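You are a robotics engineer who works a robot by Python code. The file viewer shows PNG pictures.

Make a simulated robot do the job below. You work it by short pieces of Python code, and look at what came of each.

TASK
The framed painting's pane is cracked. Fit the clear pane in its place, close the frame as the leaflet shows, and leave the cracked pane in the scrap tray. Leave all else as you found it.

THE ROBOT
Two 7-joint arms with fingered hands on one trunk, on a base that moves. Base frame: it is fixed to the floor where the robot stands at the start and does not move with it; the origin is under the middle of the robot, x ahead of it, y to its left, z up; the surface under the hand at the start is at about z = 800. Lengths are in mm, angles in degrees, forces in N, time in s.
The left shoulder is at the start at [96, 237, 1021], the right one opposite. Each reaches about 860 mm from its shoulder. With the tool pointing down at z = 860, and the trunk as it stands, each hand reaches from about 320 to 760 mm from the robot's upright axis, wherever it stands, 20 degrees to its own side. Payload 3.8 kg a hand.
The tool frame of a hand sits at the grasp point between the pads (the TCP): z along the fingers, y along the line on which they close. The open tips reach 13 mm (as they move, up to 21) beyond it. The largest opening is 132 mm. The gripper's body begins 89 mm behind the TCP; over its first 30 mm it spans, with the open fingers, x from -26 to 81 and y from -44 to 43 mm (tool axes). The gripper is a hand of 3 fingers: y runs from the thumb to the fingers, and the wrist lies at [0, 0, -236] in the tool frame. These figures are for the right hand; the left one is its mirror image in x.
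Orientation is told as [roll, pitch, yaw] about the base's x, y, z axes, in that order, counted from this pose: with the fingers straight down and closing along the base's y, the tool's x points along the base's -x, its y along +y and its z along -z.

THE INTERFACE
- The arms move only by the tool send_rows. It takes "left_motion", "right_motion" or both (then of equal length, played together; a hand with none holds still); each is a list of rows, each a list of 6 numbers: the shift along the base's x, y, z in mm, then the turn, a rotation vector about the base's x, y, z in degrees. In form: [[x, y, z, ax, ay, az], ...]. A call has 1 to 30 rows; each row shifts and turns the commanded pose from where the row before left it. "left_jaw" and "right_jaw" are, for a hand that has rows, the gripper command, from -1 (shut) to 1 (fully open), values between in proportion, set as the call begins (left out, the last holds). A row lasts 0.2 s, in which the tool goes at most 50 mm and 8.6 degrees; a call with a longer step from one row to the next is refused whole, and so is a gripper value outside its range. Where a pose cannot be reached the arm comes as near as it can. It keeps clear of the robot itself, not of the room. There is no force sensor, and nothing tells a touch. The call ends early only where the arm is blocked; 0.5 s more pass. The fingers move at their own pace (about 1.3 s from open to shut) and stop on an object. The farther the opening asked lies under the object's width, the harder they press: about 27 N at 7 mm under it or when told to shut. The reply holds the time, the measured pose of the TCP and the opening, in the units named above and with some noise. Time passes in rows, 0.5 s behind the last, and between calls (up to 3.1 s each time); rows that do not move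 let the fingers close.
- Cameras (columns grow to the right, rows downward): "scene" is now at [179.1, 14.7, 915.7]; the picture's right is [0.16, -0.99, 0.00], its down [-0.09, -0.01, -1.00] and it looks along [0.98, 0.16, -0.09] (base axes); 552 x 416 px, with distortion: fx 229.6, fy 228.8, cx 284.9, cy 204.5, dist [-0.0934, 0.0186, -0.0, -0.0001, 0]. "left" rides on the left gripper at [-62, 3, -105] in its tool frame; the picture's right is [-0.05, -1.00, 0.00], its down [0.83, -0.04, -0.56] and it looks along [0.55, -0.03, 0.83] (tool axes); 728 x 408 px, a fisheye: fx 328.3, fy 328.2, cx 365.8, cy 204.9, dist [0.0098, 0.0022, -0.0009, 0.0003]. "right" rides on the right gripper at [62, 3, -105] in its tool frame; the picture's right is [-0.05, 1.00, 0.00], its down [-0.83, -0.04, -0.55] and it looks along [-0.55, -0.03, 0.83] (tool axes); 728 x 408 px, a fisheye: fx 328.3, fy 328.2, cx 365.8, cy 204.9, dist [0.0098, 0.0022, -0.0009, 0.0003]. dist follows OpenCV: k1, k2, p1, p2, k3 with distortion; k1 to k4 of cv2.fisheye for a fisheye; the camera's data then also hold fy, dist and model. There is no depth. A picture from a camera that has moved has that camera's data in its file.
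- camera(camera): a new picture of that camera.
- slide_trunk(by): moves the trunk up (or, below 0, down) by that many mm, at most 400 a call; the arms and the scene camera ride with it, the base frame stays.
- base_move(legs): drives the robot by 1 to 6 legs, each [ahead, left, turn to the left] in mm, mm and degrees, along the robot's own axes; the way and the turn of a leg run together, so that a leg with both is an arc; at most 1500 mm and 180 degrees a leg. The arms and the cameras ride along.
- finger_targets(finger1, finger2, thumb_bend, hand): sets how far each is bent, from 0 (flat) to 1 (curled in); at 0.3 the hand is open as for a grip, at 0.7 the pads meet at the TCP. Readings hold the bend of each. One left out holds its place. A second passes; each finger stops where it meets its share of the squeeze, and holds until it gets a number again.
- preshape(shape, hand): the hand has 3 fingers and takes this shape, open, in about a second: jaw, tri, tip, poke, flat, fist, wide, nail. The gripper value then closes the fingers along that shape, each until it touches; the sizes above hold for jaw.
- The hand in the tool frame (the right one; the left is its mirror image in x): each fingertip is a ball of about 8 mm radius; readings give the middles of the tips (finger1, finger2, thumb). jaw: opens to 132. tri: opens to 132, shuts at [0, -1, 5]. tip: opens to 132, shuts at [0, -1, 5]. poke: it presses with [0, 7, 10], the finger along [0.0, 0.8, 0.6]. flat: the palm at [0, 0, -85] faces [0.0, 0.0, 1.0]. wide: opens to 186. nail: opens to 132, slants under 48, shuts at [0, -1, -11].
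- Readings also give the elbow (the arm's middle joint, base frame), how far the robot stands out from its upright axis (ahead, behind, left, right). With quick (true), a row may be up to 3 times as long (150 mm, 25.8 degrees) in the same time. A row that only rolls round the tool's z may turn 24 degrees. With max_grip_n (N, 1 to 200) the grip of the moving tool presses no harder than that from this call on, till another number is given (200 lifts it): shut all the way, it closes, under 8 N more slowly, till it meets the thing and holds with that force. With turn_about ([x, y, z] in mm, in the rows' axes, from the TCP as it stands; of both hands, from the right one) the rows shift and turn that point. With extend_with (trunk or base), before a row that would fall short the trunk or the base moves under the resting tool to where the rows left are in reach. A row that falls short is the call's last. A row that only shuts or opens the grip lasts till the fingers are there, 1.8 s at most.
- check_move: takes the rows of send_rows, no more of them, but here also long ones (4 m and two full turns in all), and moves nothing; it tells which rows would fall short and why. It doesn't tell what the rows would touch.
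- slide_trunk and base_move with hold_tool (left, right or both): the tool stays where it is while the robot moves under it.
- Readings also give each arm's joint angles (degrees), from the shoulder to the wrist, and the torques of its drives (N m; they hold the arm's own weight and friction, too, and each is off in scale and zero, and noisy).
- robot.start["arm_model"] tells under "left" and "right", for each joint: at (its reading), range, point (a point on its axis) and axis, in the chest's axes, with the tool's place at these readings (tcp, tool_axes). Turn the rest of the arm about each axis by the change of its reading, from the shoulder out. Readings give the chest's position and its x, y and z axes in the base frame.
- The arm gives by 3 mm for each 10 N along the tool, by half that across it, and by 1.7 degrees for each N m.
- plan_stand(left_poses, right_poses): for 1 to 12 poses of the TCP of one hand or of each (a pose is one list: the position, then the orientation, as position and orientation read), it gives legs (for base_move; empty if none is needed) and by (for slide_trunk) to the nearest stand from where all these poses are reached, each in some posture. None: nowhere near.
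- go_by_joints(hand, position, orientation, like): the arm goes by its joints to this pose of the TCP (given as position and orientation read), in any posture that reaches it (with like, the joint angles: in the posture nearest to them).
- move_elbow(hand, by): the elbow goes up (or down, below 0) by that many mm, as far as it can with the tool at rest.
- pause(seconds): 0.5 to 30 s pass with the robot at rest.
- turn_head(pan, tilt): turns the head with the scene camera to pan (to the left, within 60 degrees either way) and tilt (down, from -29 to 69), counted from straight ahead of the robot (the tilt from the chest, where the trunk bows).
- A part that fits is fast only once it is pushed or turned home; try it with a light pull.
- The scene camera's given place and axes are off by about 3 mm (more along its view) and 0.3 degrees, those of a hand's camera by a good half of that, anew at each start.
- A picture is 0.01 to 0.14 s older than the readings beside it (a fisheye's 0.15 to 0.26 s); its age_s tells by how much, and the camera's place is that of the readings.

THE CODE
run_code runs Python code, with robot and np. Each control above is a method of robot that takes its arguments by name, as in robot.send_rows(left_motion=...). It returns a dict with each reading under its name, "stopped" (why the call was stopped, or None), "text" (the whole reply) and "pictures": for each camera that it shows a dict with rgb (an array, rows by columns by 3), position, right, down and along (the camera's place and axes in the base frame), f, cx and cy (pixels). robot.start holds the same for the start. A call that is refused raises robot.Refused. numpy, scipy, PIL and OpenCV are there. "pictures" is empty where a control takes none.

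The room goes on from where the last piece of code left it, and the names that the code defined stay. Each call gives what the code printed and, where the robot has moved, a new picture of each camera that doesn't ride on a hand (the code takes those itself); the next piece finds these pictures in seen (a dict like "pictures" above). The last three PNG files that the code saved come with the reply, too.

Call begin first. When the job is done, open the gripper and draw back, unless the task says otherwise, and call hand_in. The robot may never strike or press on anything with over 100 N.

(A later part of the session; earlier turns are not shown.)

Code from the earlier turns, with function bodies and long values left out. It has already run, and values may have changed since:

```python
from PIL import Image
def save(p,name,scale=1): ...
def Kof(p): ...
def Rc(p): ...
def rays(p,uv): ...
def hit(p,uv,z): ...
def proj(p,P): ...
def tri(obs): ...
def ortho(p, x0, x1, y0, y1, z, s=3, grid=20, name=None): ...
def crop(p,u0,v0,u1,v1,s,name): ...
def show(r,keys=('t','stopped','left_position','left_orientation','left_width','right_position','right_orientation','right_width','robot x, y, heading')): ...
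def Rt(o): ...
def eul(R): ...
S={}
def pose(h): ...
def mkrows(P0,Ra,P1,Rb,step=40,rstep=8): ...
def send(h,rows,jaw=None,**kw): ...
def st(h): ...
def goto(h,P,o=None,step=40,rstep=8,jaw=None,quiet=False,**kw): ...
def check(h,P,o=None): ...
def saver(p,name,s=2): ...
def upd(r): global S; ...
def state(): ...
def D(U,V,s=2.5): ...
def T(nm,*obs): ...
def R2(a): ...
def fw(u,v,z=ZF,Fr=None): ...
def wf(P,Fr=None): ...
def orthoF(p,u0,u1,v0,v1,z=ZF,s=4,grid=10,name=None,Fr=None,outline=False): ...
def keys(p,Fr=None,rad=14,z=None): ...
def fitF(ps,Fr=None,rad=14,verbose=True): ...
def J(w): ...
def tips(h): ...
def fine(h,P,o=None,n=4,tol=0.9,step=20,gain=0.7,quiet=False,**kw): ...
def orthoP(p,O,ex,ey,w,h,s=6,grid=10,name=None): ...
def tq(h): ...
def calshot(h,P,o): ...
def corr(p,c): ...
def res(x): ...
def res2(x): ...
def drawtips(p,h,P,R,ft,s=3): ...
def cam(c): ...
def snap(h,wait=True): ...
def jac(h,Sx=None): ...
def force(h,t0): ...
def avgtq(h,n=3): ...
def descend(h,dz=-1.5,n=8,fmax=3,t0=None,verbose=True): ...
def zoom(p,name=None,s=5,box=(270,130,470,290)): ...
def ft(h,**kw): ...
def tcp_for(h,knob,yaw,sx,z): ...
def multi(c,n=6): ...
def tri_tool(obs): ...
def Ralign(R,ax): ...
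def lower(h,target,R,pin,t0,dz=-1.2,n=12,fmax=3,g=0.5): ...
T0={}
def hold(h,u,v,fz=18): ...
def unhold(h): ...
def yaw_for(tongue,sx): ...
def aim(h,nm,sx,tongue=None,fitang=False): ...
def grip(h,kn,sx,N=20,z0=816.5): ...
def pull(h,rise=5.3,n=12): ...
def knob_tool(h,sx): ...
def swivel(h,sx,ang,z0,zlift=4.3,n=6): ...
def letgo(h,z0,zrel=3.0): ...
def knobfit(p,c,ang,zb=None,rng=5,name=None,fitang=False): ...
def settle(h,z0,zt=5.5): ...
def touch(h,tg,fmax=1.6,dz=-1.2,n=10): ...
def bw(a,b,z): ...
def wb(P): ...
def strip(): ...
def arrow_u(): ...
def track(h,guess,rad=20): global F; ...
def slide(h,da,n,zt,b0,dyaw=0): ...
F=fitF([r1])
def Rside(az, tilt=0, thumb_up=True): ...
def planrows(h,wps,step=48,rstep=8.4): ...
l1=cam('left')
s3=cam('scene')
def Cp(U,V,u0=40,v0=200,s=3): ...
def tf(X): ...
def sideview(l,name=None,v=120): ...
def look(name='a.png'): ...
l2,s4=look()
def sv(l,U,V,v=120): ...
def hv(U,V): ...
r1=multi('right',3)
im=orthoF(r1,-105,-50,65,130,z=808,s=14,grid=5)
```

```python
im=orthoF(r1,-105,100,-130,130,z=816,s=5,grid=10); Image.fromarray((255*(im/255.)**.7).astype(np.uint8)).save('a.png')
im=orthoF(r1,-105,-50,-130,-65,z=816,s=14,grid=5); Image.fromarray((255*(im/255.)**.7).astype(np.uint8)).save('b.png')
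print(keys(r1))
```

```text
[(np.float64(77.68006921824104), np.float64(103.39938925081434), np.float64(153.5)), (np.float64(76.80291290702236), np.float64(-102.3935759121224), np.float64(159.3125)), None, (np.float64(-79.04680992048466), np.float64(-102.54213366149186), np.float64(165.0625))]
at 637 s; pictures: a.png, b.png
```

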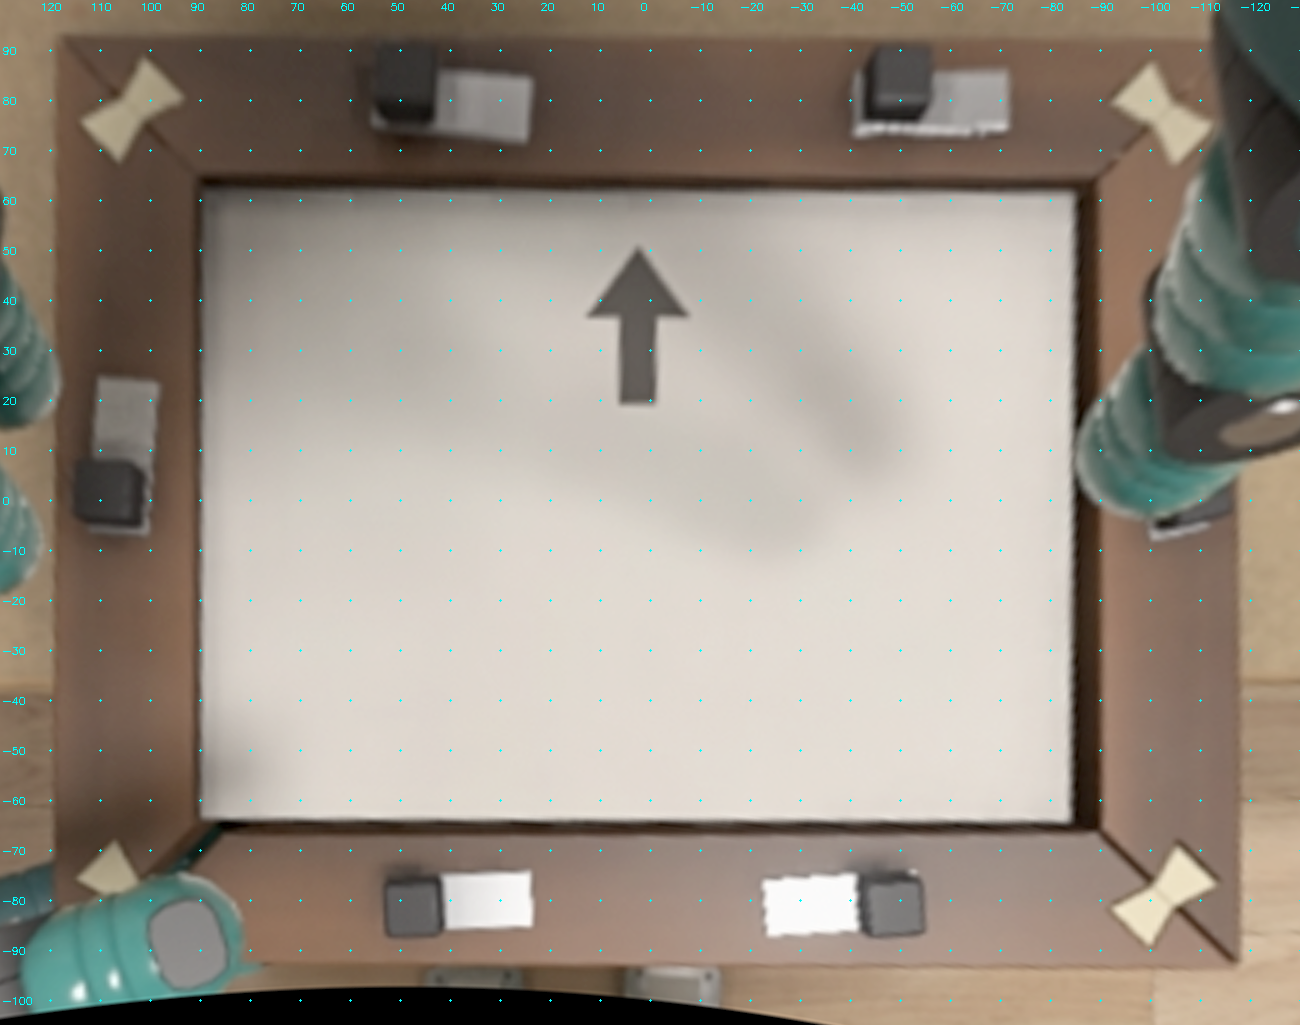

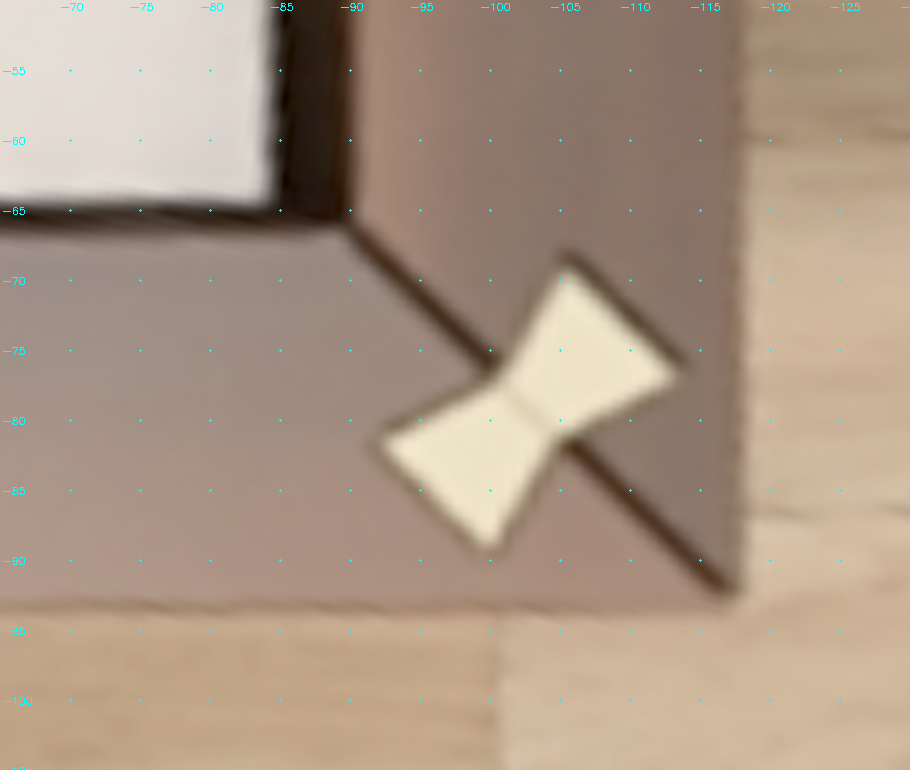

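```python
goto('right',fw(-10,57,856),[0,25,-4],step=20)
def corner(name='a.png'):
    state(); l=multi('left',3); r=multi('right',3)
    a=sideview(l); b=orthoF(r,-105,-49,65,130,z=816,s=14,grid=5); b=(255*(b/255.)**.7).astype(np.uint8)
    Image.fromarray(np.hstack([a,b])).save(name); return l,r
l2,r1=corner('b.png'); print(tf(r1['position']))
def lmove(du,dv,dz,h='left'):
    d=R2(F[2])@[du,dv]; send(h,[[d[0]/2,d[1]/2,dz/2,0,0,0]]*2+[[0]*6]); print(tf(pose(h)[0]),force(h,T0[h]))
print(tf(pose('left')[0]))
lmove(1.8,1.8,1.8)
l2,r1=corner()
```

```text
right 637.9 [408.9, 589.5, 855.7] [0.0, 25.5, -3.8] w 130.6 q [103.2, 24.0, -69.3, 85.1, 105.9, -95.5, -5.5] elb [423.3, 294.7, 1059.0]
[-20.38  56.67 977.22]
[-77.18  76.49 833.4 ]
[-76.26  77.66 834.3 ] [ 0.14 -0.66 -0.23]
at 640 s; pictures: scene, b.png, a.png
```

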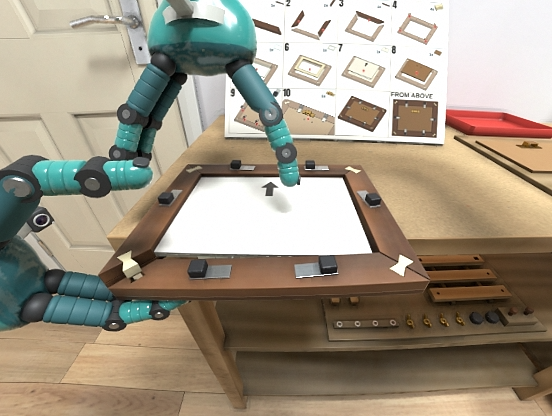

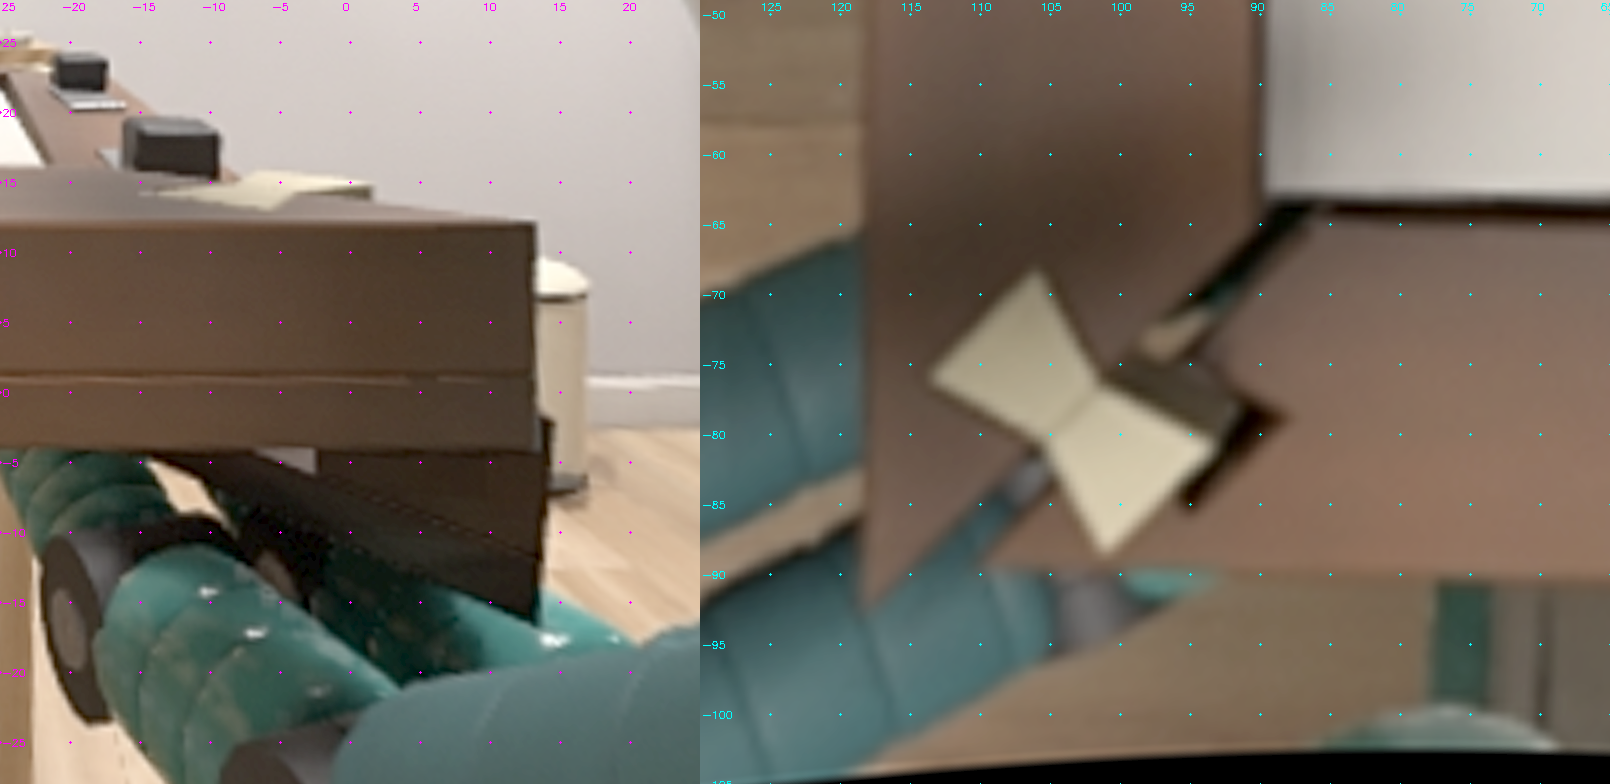

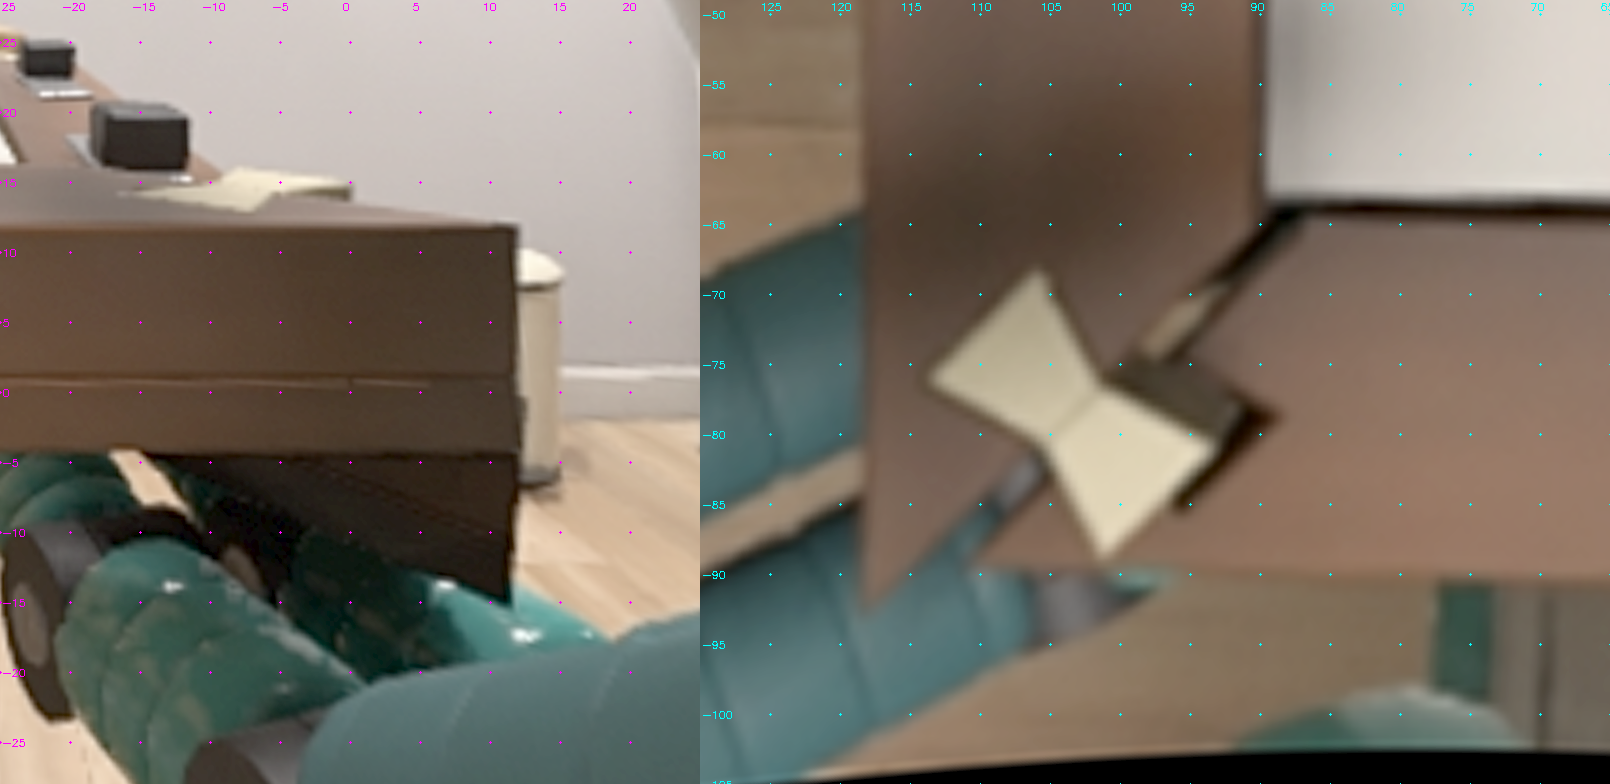

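```python
lmove(3,3,0.6)
l2,r1=corner()
```

```text
[-73.04  80.39 835.2 ] [ 0.84 -2.04 -0.21]
at 641 s; pictures: scene, a.png
```

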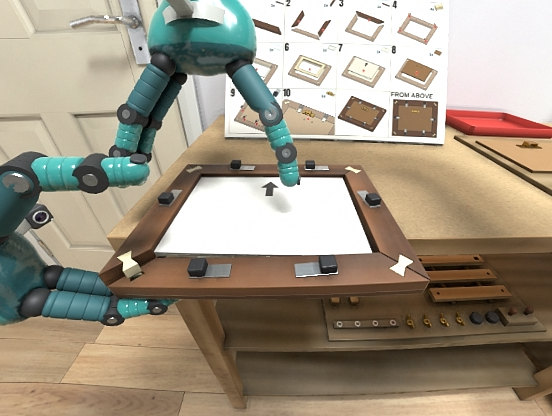

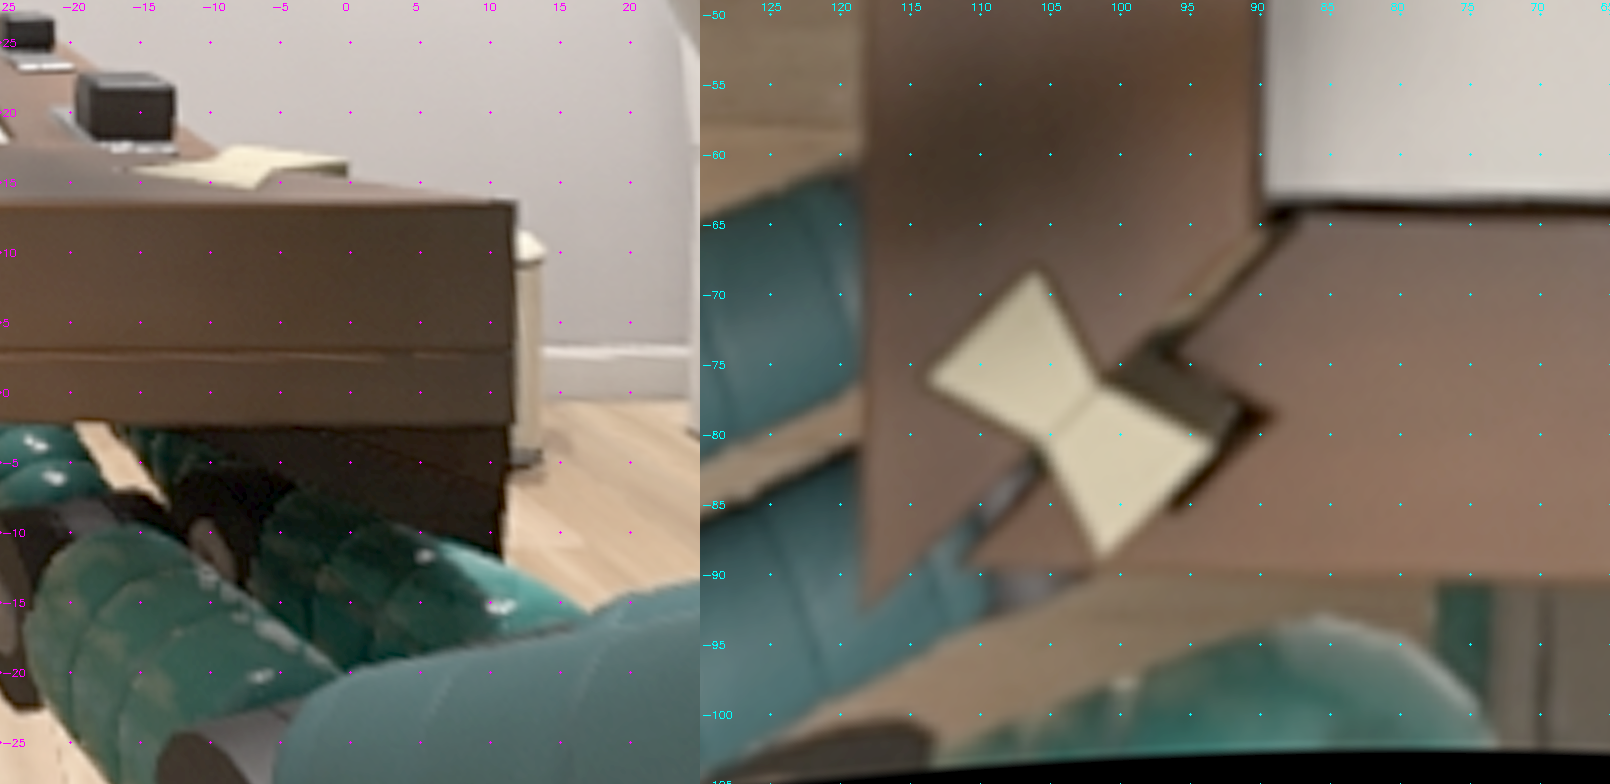

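```python
Rr=pose('left')[1]
lmove(-5,-14,-6)
w=88
for w1 in (72,56,40,26):
    send('left',[[0,0,-(w-w1)/4,0,0,0]]*2+[[0]*6]); send('left',[[0]*6],jaw=J(w1),max_grip_n=12); w=w1
    print(S['left_width'],[tf(t) for t in tips('left')])
state(); print(S['left_width'],[tf(t) for t in tips('left')])
l2,r1=corner(); saver(l2,'b.png')
```

```text
[-77.35  67.26 829.8 ] [ 0.81 -1.86 -0.09]
66.7 [array([-65.54,  66.07, 780.6 ]), array([-89.21,  59.03, 780.5 ]), array([-77.48,  63.24, 863.8 ])]
49.5 [array([-65.07,  65.  , 782.5 ]), array([-87.24,  57.96, 783.2 ]), array([-76.36,  63.12, 845.3 ])]
37.5 [array([-65.47,  66.48, 779.9 ]), array([-87.47,  58.45, 779.8 ]), array([-77.15,  62.86, 832.8 ])]
26.2 [array([-64.8 ,  65.52, 776.6 ]), array([-87.17,  58.47, 777.6 ]), array([-76.1 ,  62.24, 823.5 ])]
25.6 [array([-65.72,  65.76, 778.8 ]), array([-87.26,  58.36, 777.6 ]), array([-76.12,  62.43, 822.  ])]
at 652 s; pictures: scene, a.png, b.png
```

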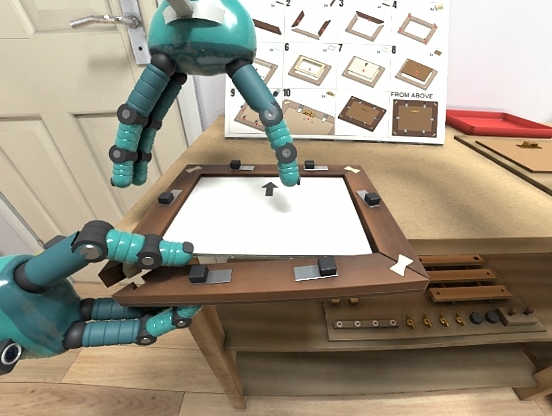

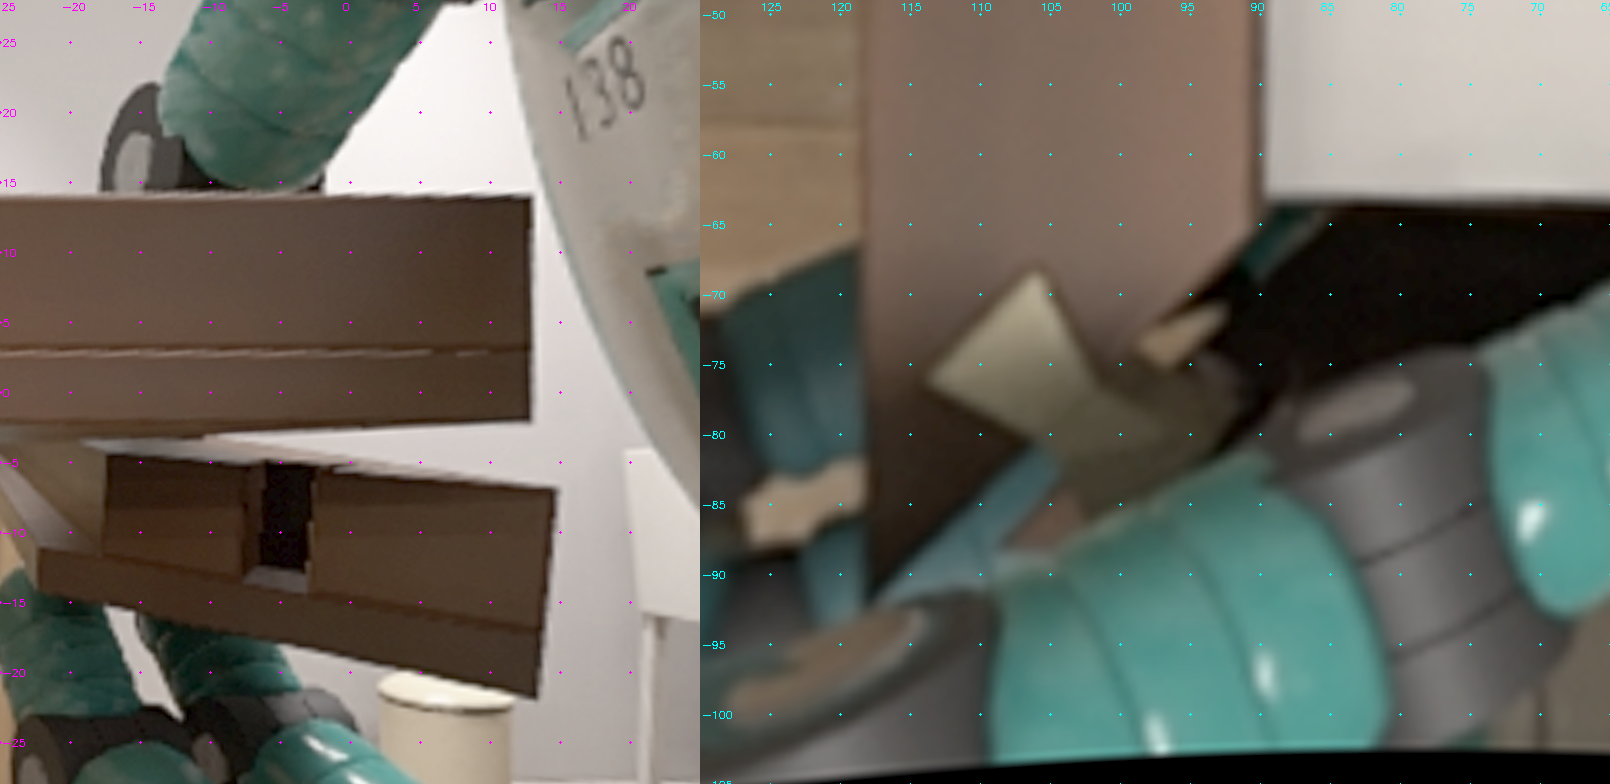

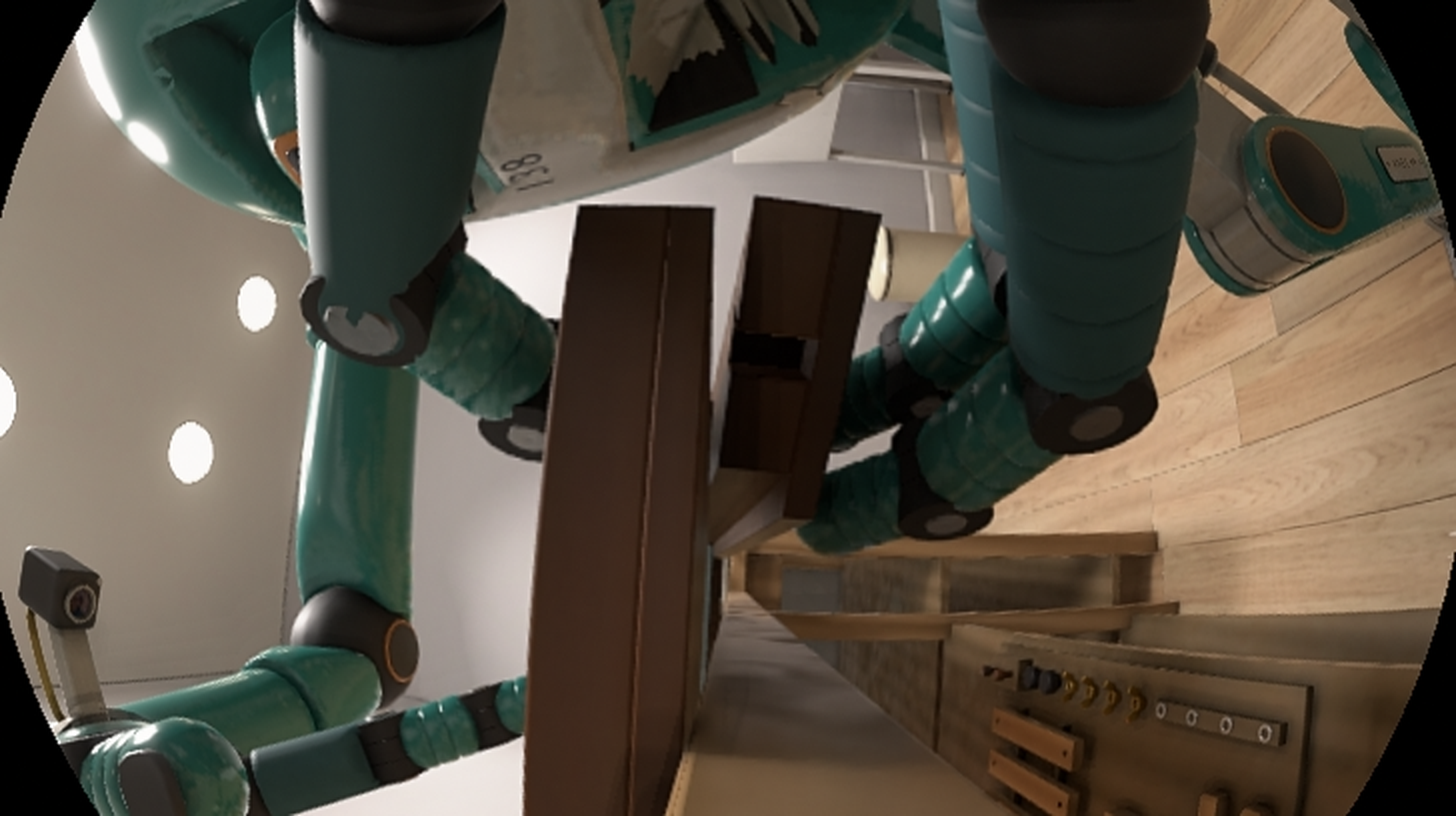

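```python
send('left',[[0]*6],jaw=-1,max_grip_n=10); state(); state()
print(S['left_width'],[tf(t) for t in tips('left')])
T0['left']=avgtq('left',2)
l2,r1=corner(); s4=multi('scene',3); crop(s4,90,225,450,330,4,'b.png')
```

```text
13.6 [array([-64.15,  66.26, 784.1 ]), array([-87.52,  57.74, 783.6 ]), array([-75.89,  63.45, 814.2 ])]
at 656 s; pictures: scene, a.png, b.png
```

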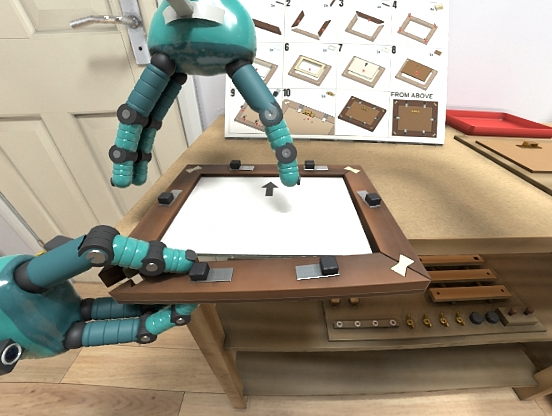

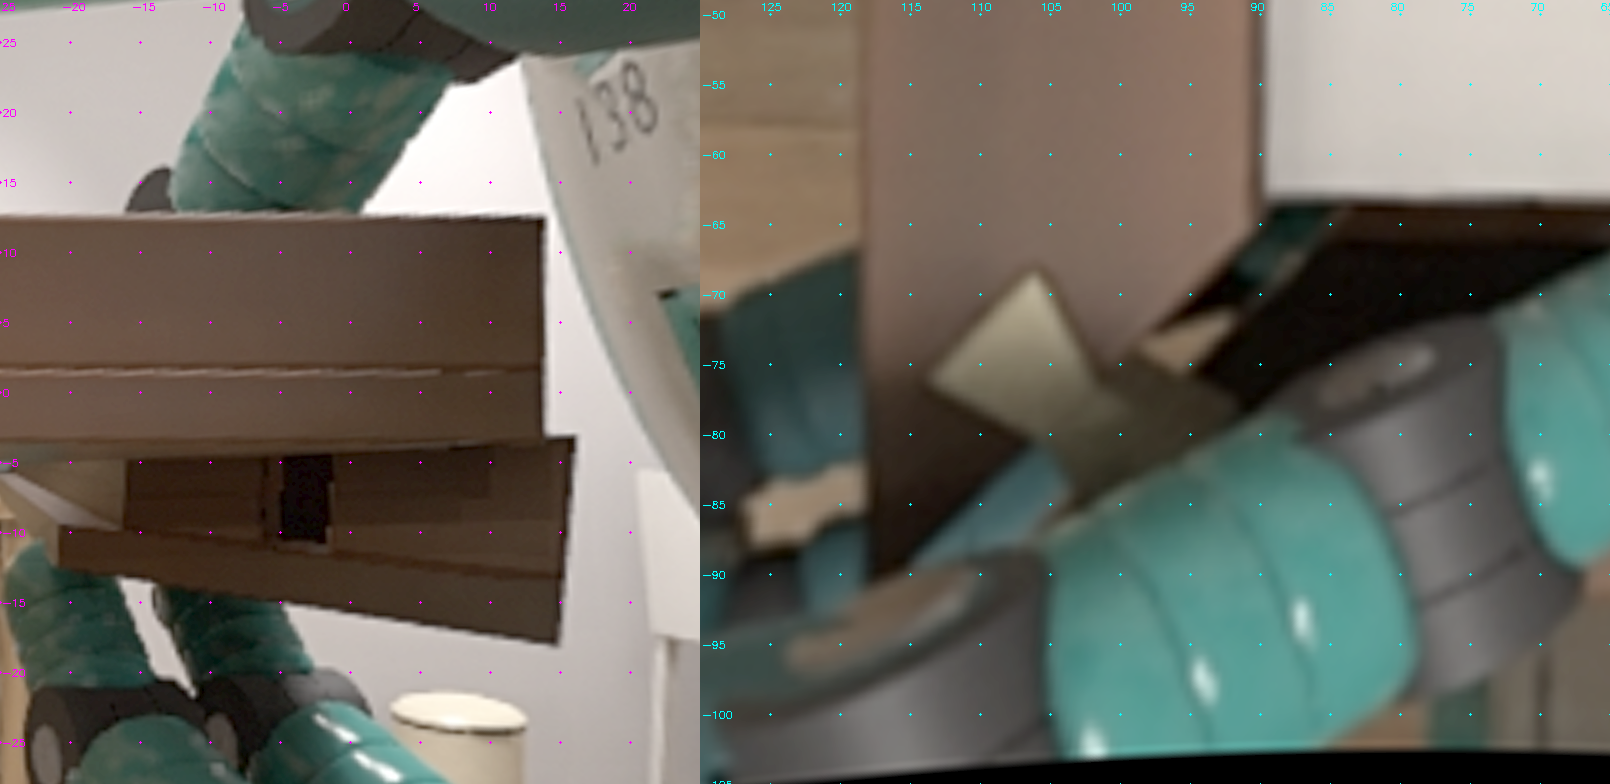

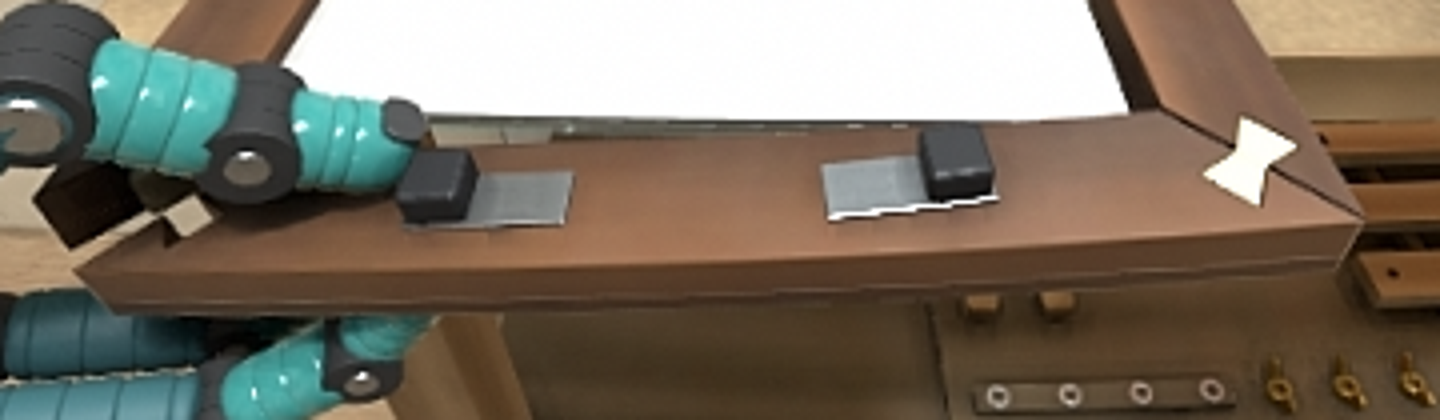

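```python
def corner(name='a.png',z=816):
    state(); l=multi('left',3); r=multi('right',3); s=multi('scene',3)
    a=sideview(l); b=orthoF(r,-92,-55,72,122,z=z,s=21.2,grid=5)[:784]; b=(255*(b/255.)**.5).astype(np.uint8)
    c=np.array(Image.fromarray(s['rgb'][235:310,90:440]).resize((1760,377),Image.BICUBIC)); c=(255*(c/255.)**.7).astype(np.uint8)
    Image.fromarray(np.vstack([np.hstack([a,b]),c])).save(name); return l,r
print(tf(pose('left')[0]))
lmove(3.5,1.5,1.5)
l2,r1=corner()
```

```text
[-77.94  67.12 799.6 ]
[-74.77  69.04 799.1 ] [-0.51 -0.47 -0.12]
at 657 s; pictures: scene, a.png
```

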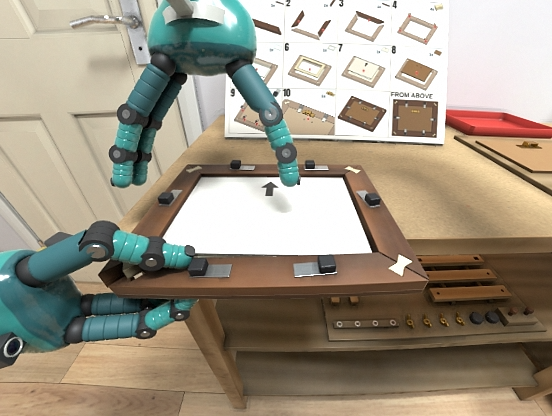

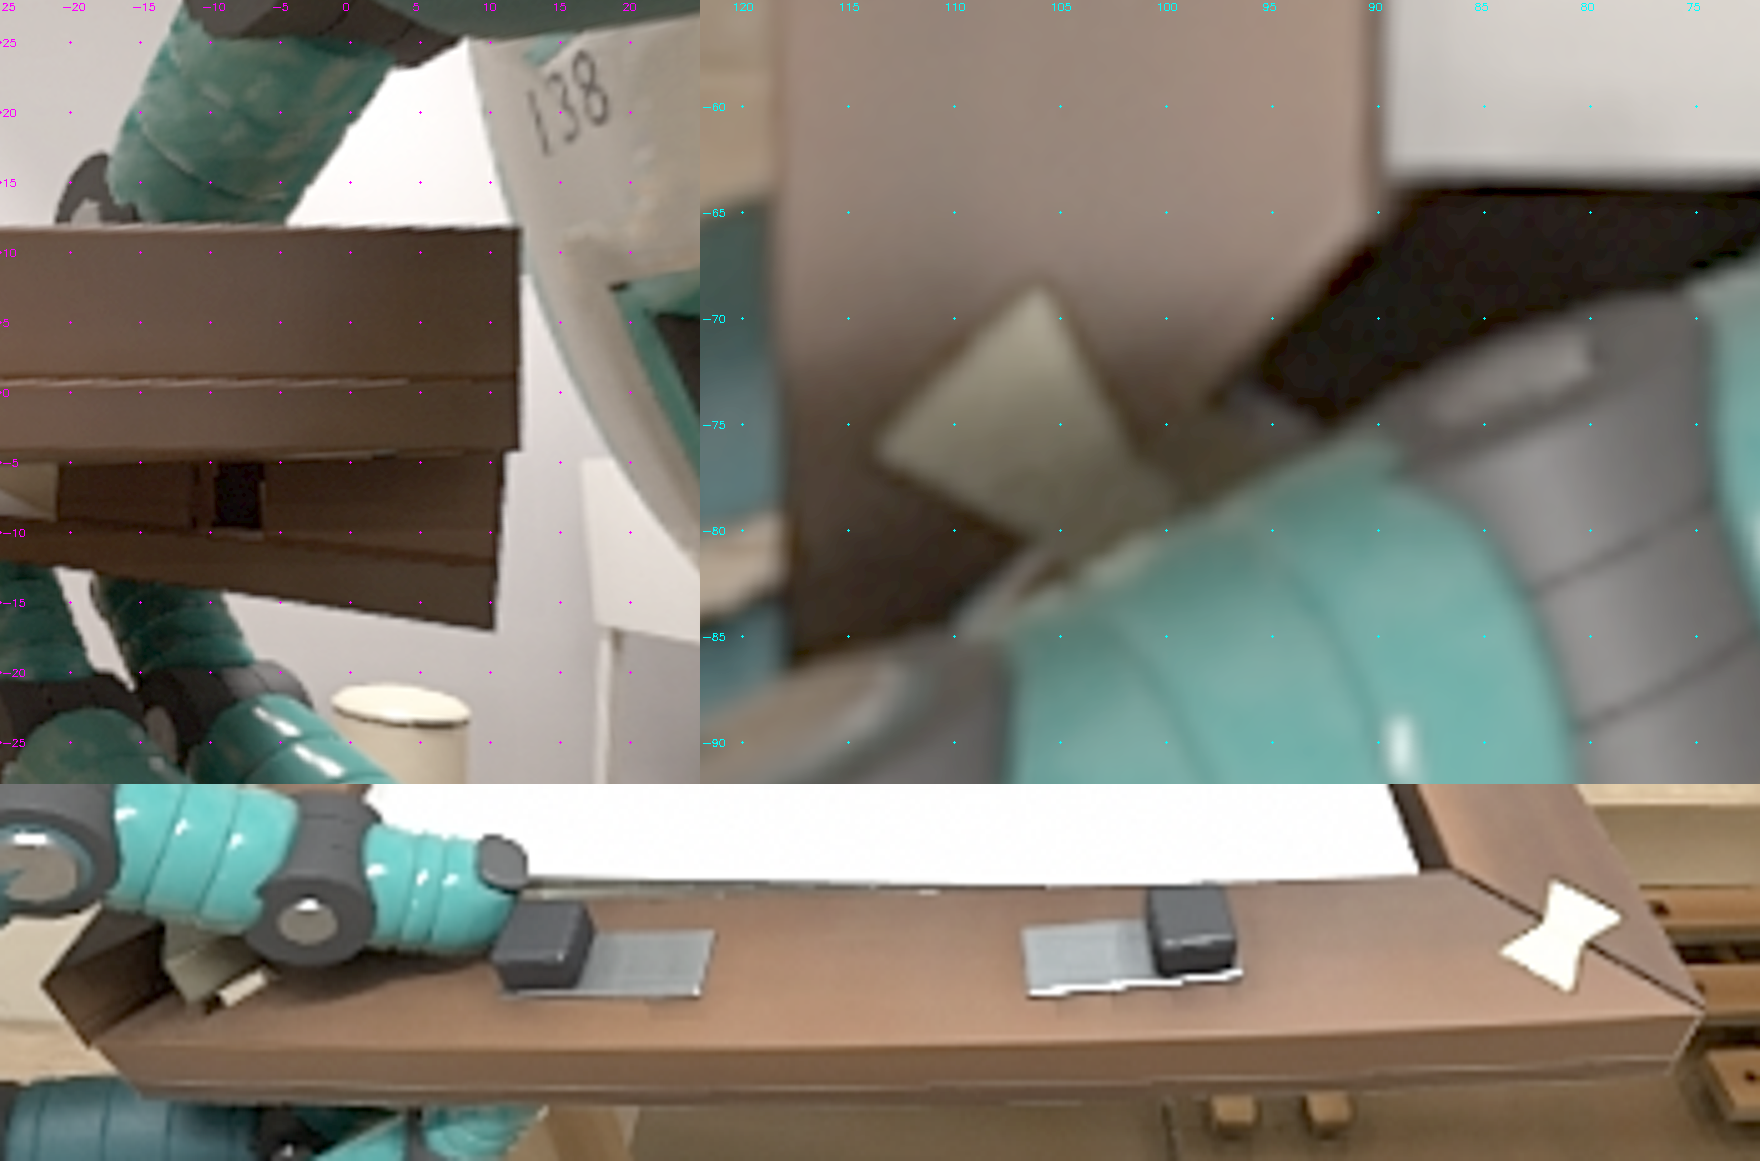

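```python
lmove(-0.5,0.9,0)
lmove(0,0,2.2)
l2,r1=corner()
```

```text
[-75.22  69.81 800.4 ] [-0.16 -0.84 -0.11]
[-75.09  69.42 802.9 ] [-0.13 -0.7  -0.24]
at 659 s; pictures: scene, a.png
```

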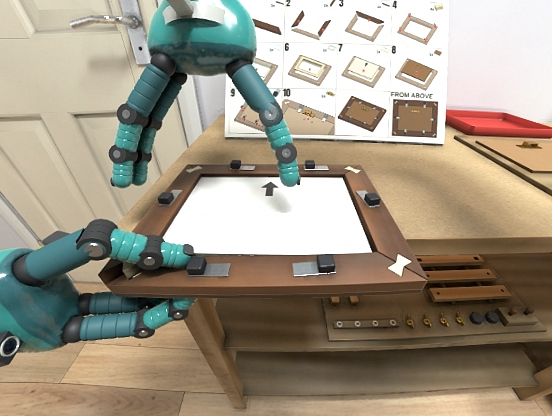

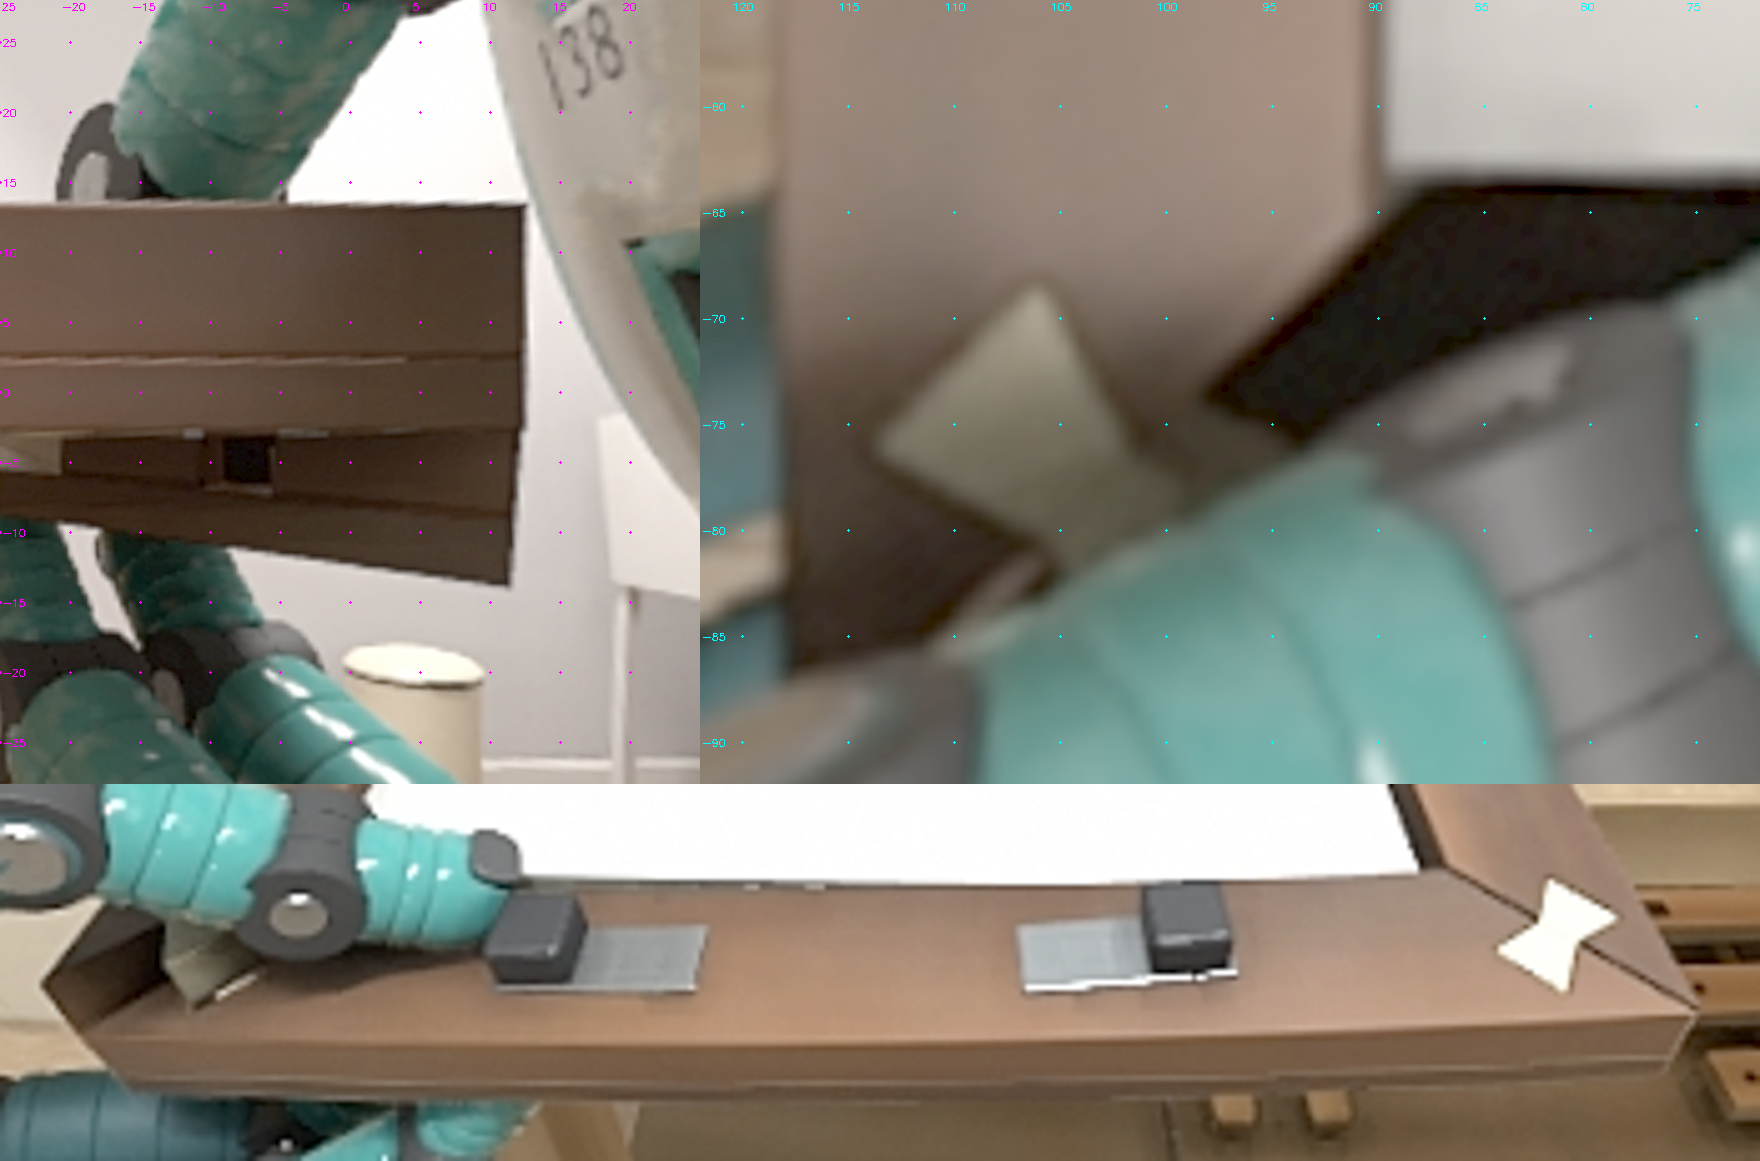

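```python
lmove(0,0,3)
l2,r1=corner()
```

```text
[-74.69  69.45 806.  ] [ 0.   -0.45 -0.79]
at 660 s; pictures: scene, a.png
```

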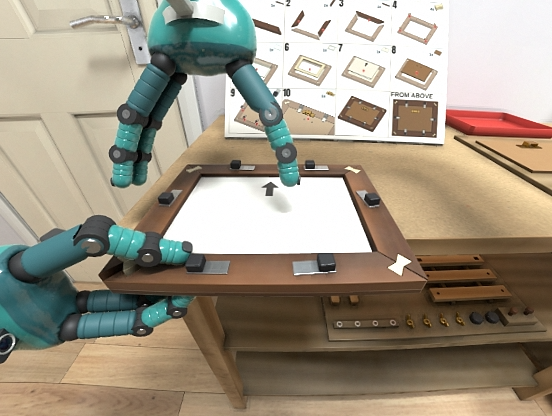

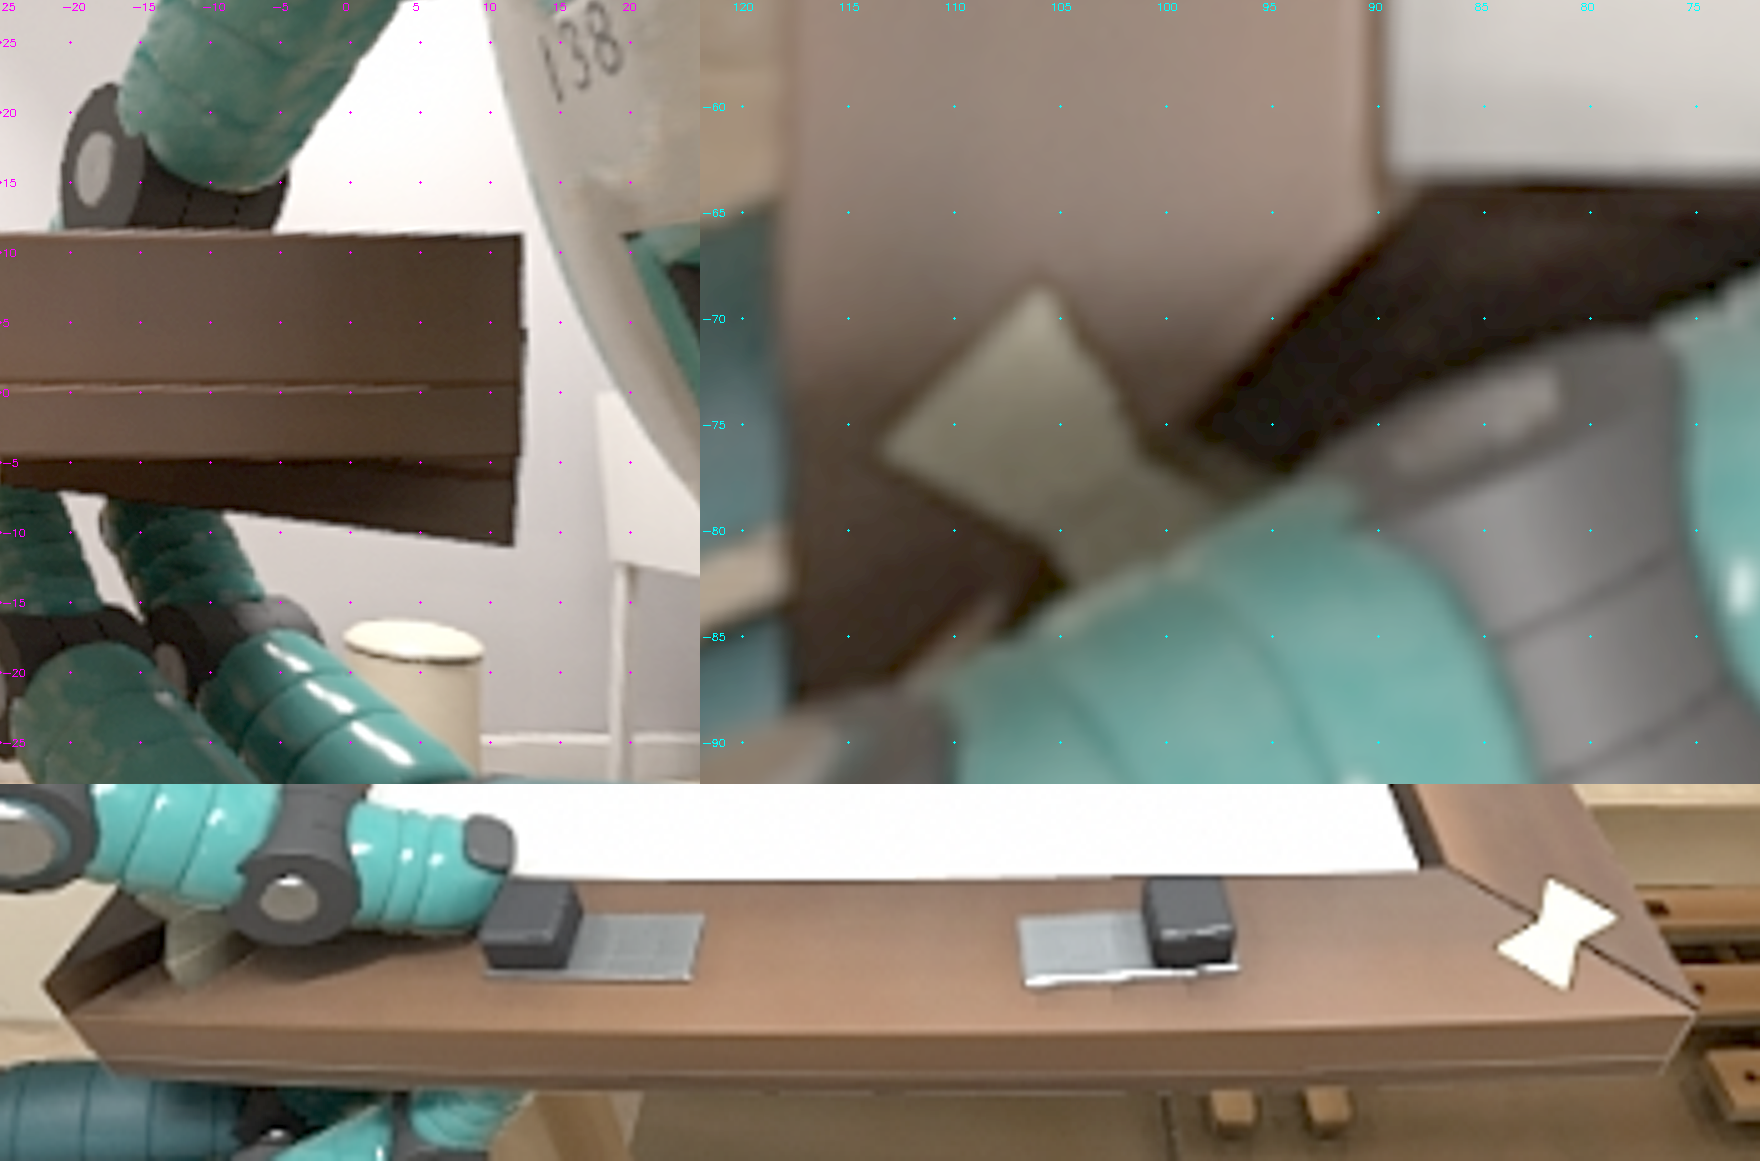

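```python
lmove(0,0,2.3); lmove(0,0,2.2)
l2,r1=corner()
```

```text
[-74.85  68.84 807.8 ] [ 0.06 -0.37 -1.13]
[-73.99  69.4  810.  ] [ 0.1  -0.68 -1.19]
at 663 s; pictures: scene, a.png
```

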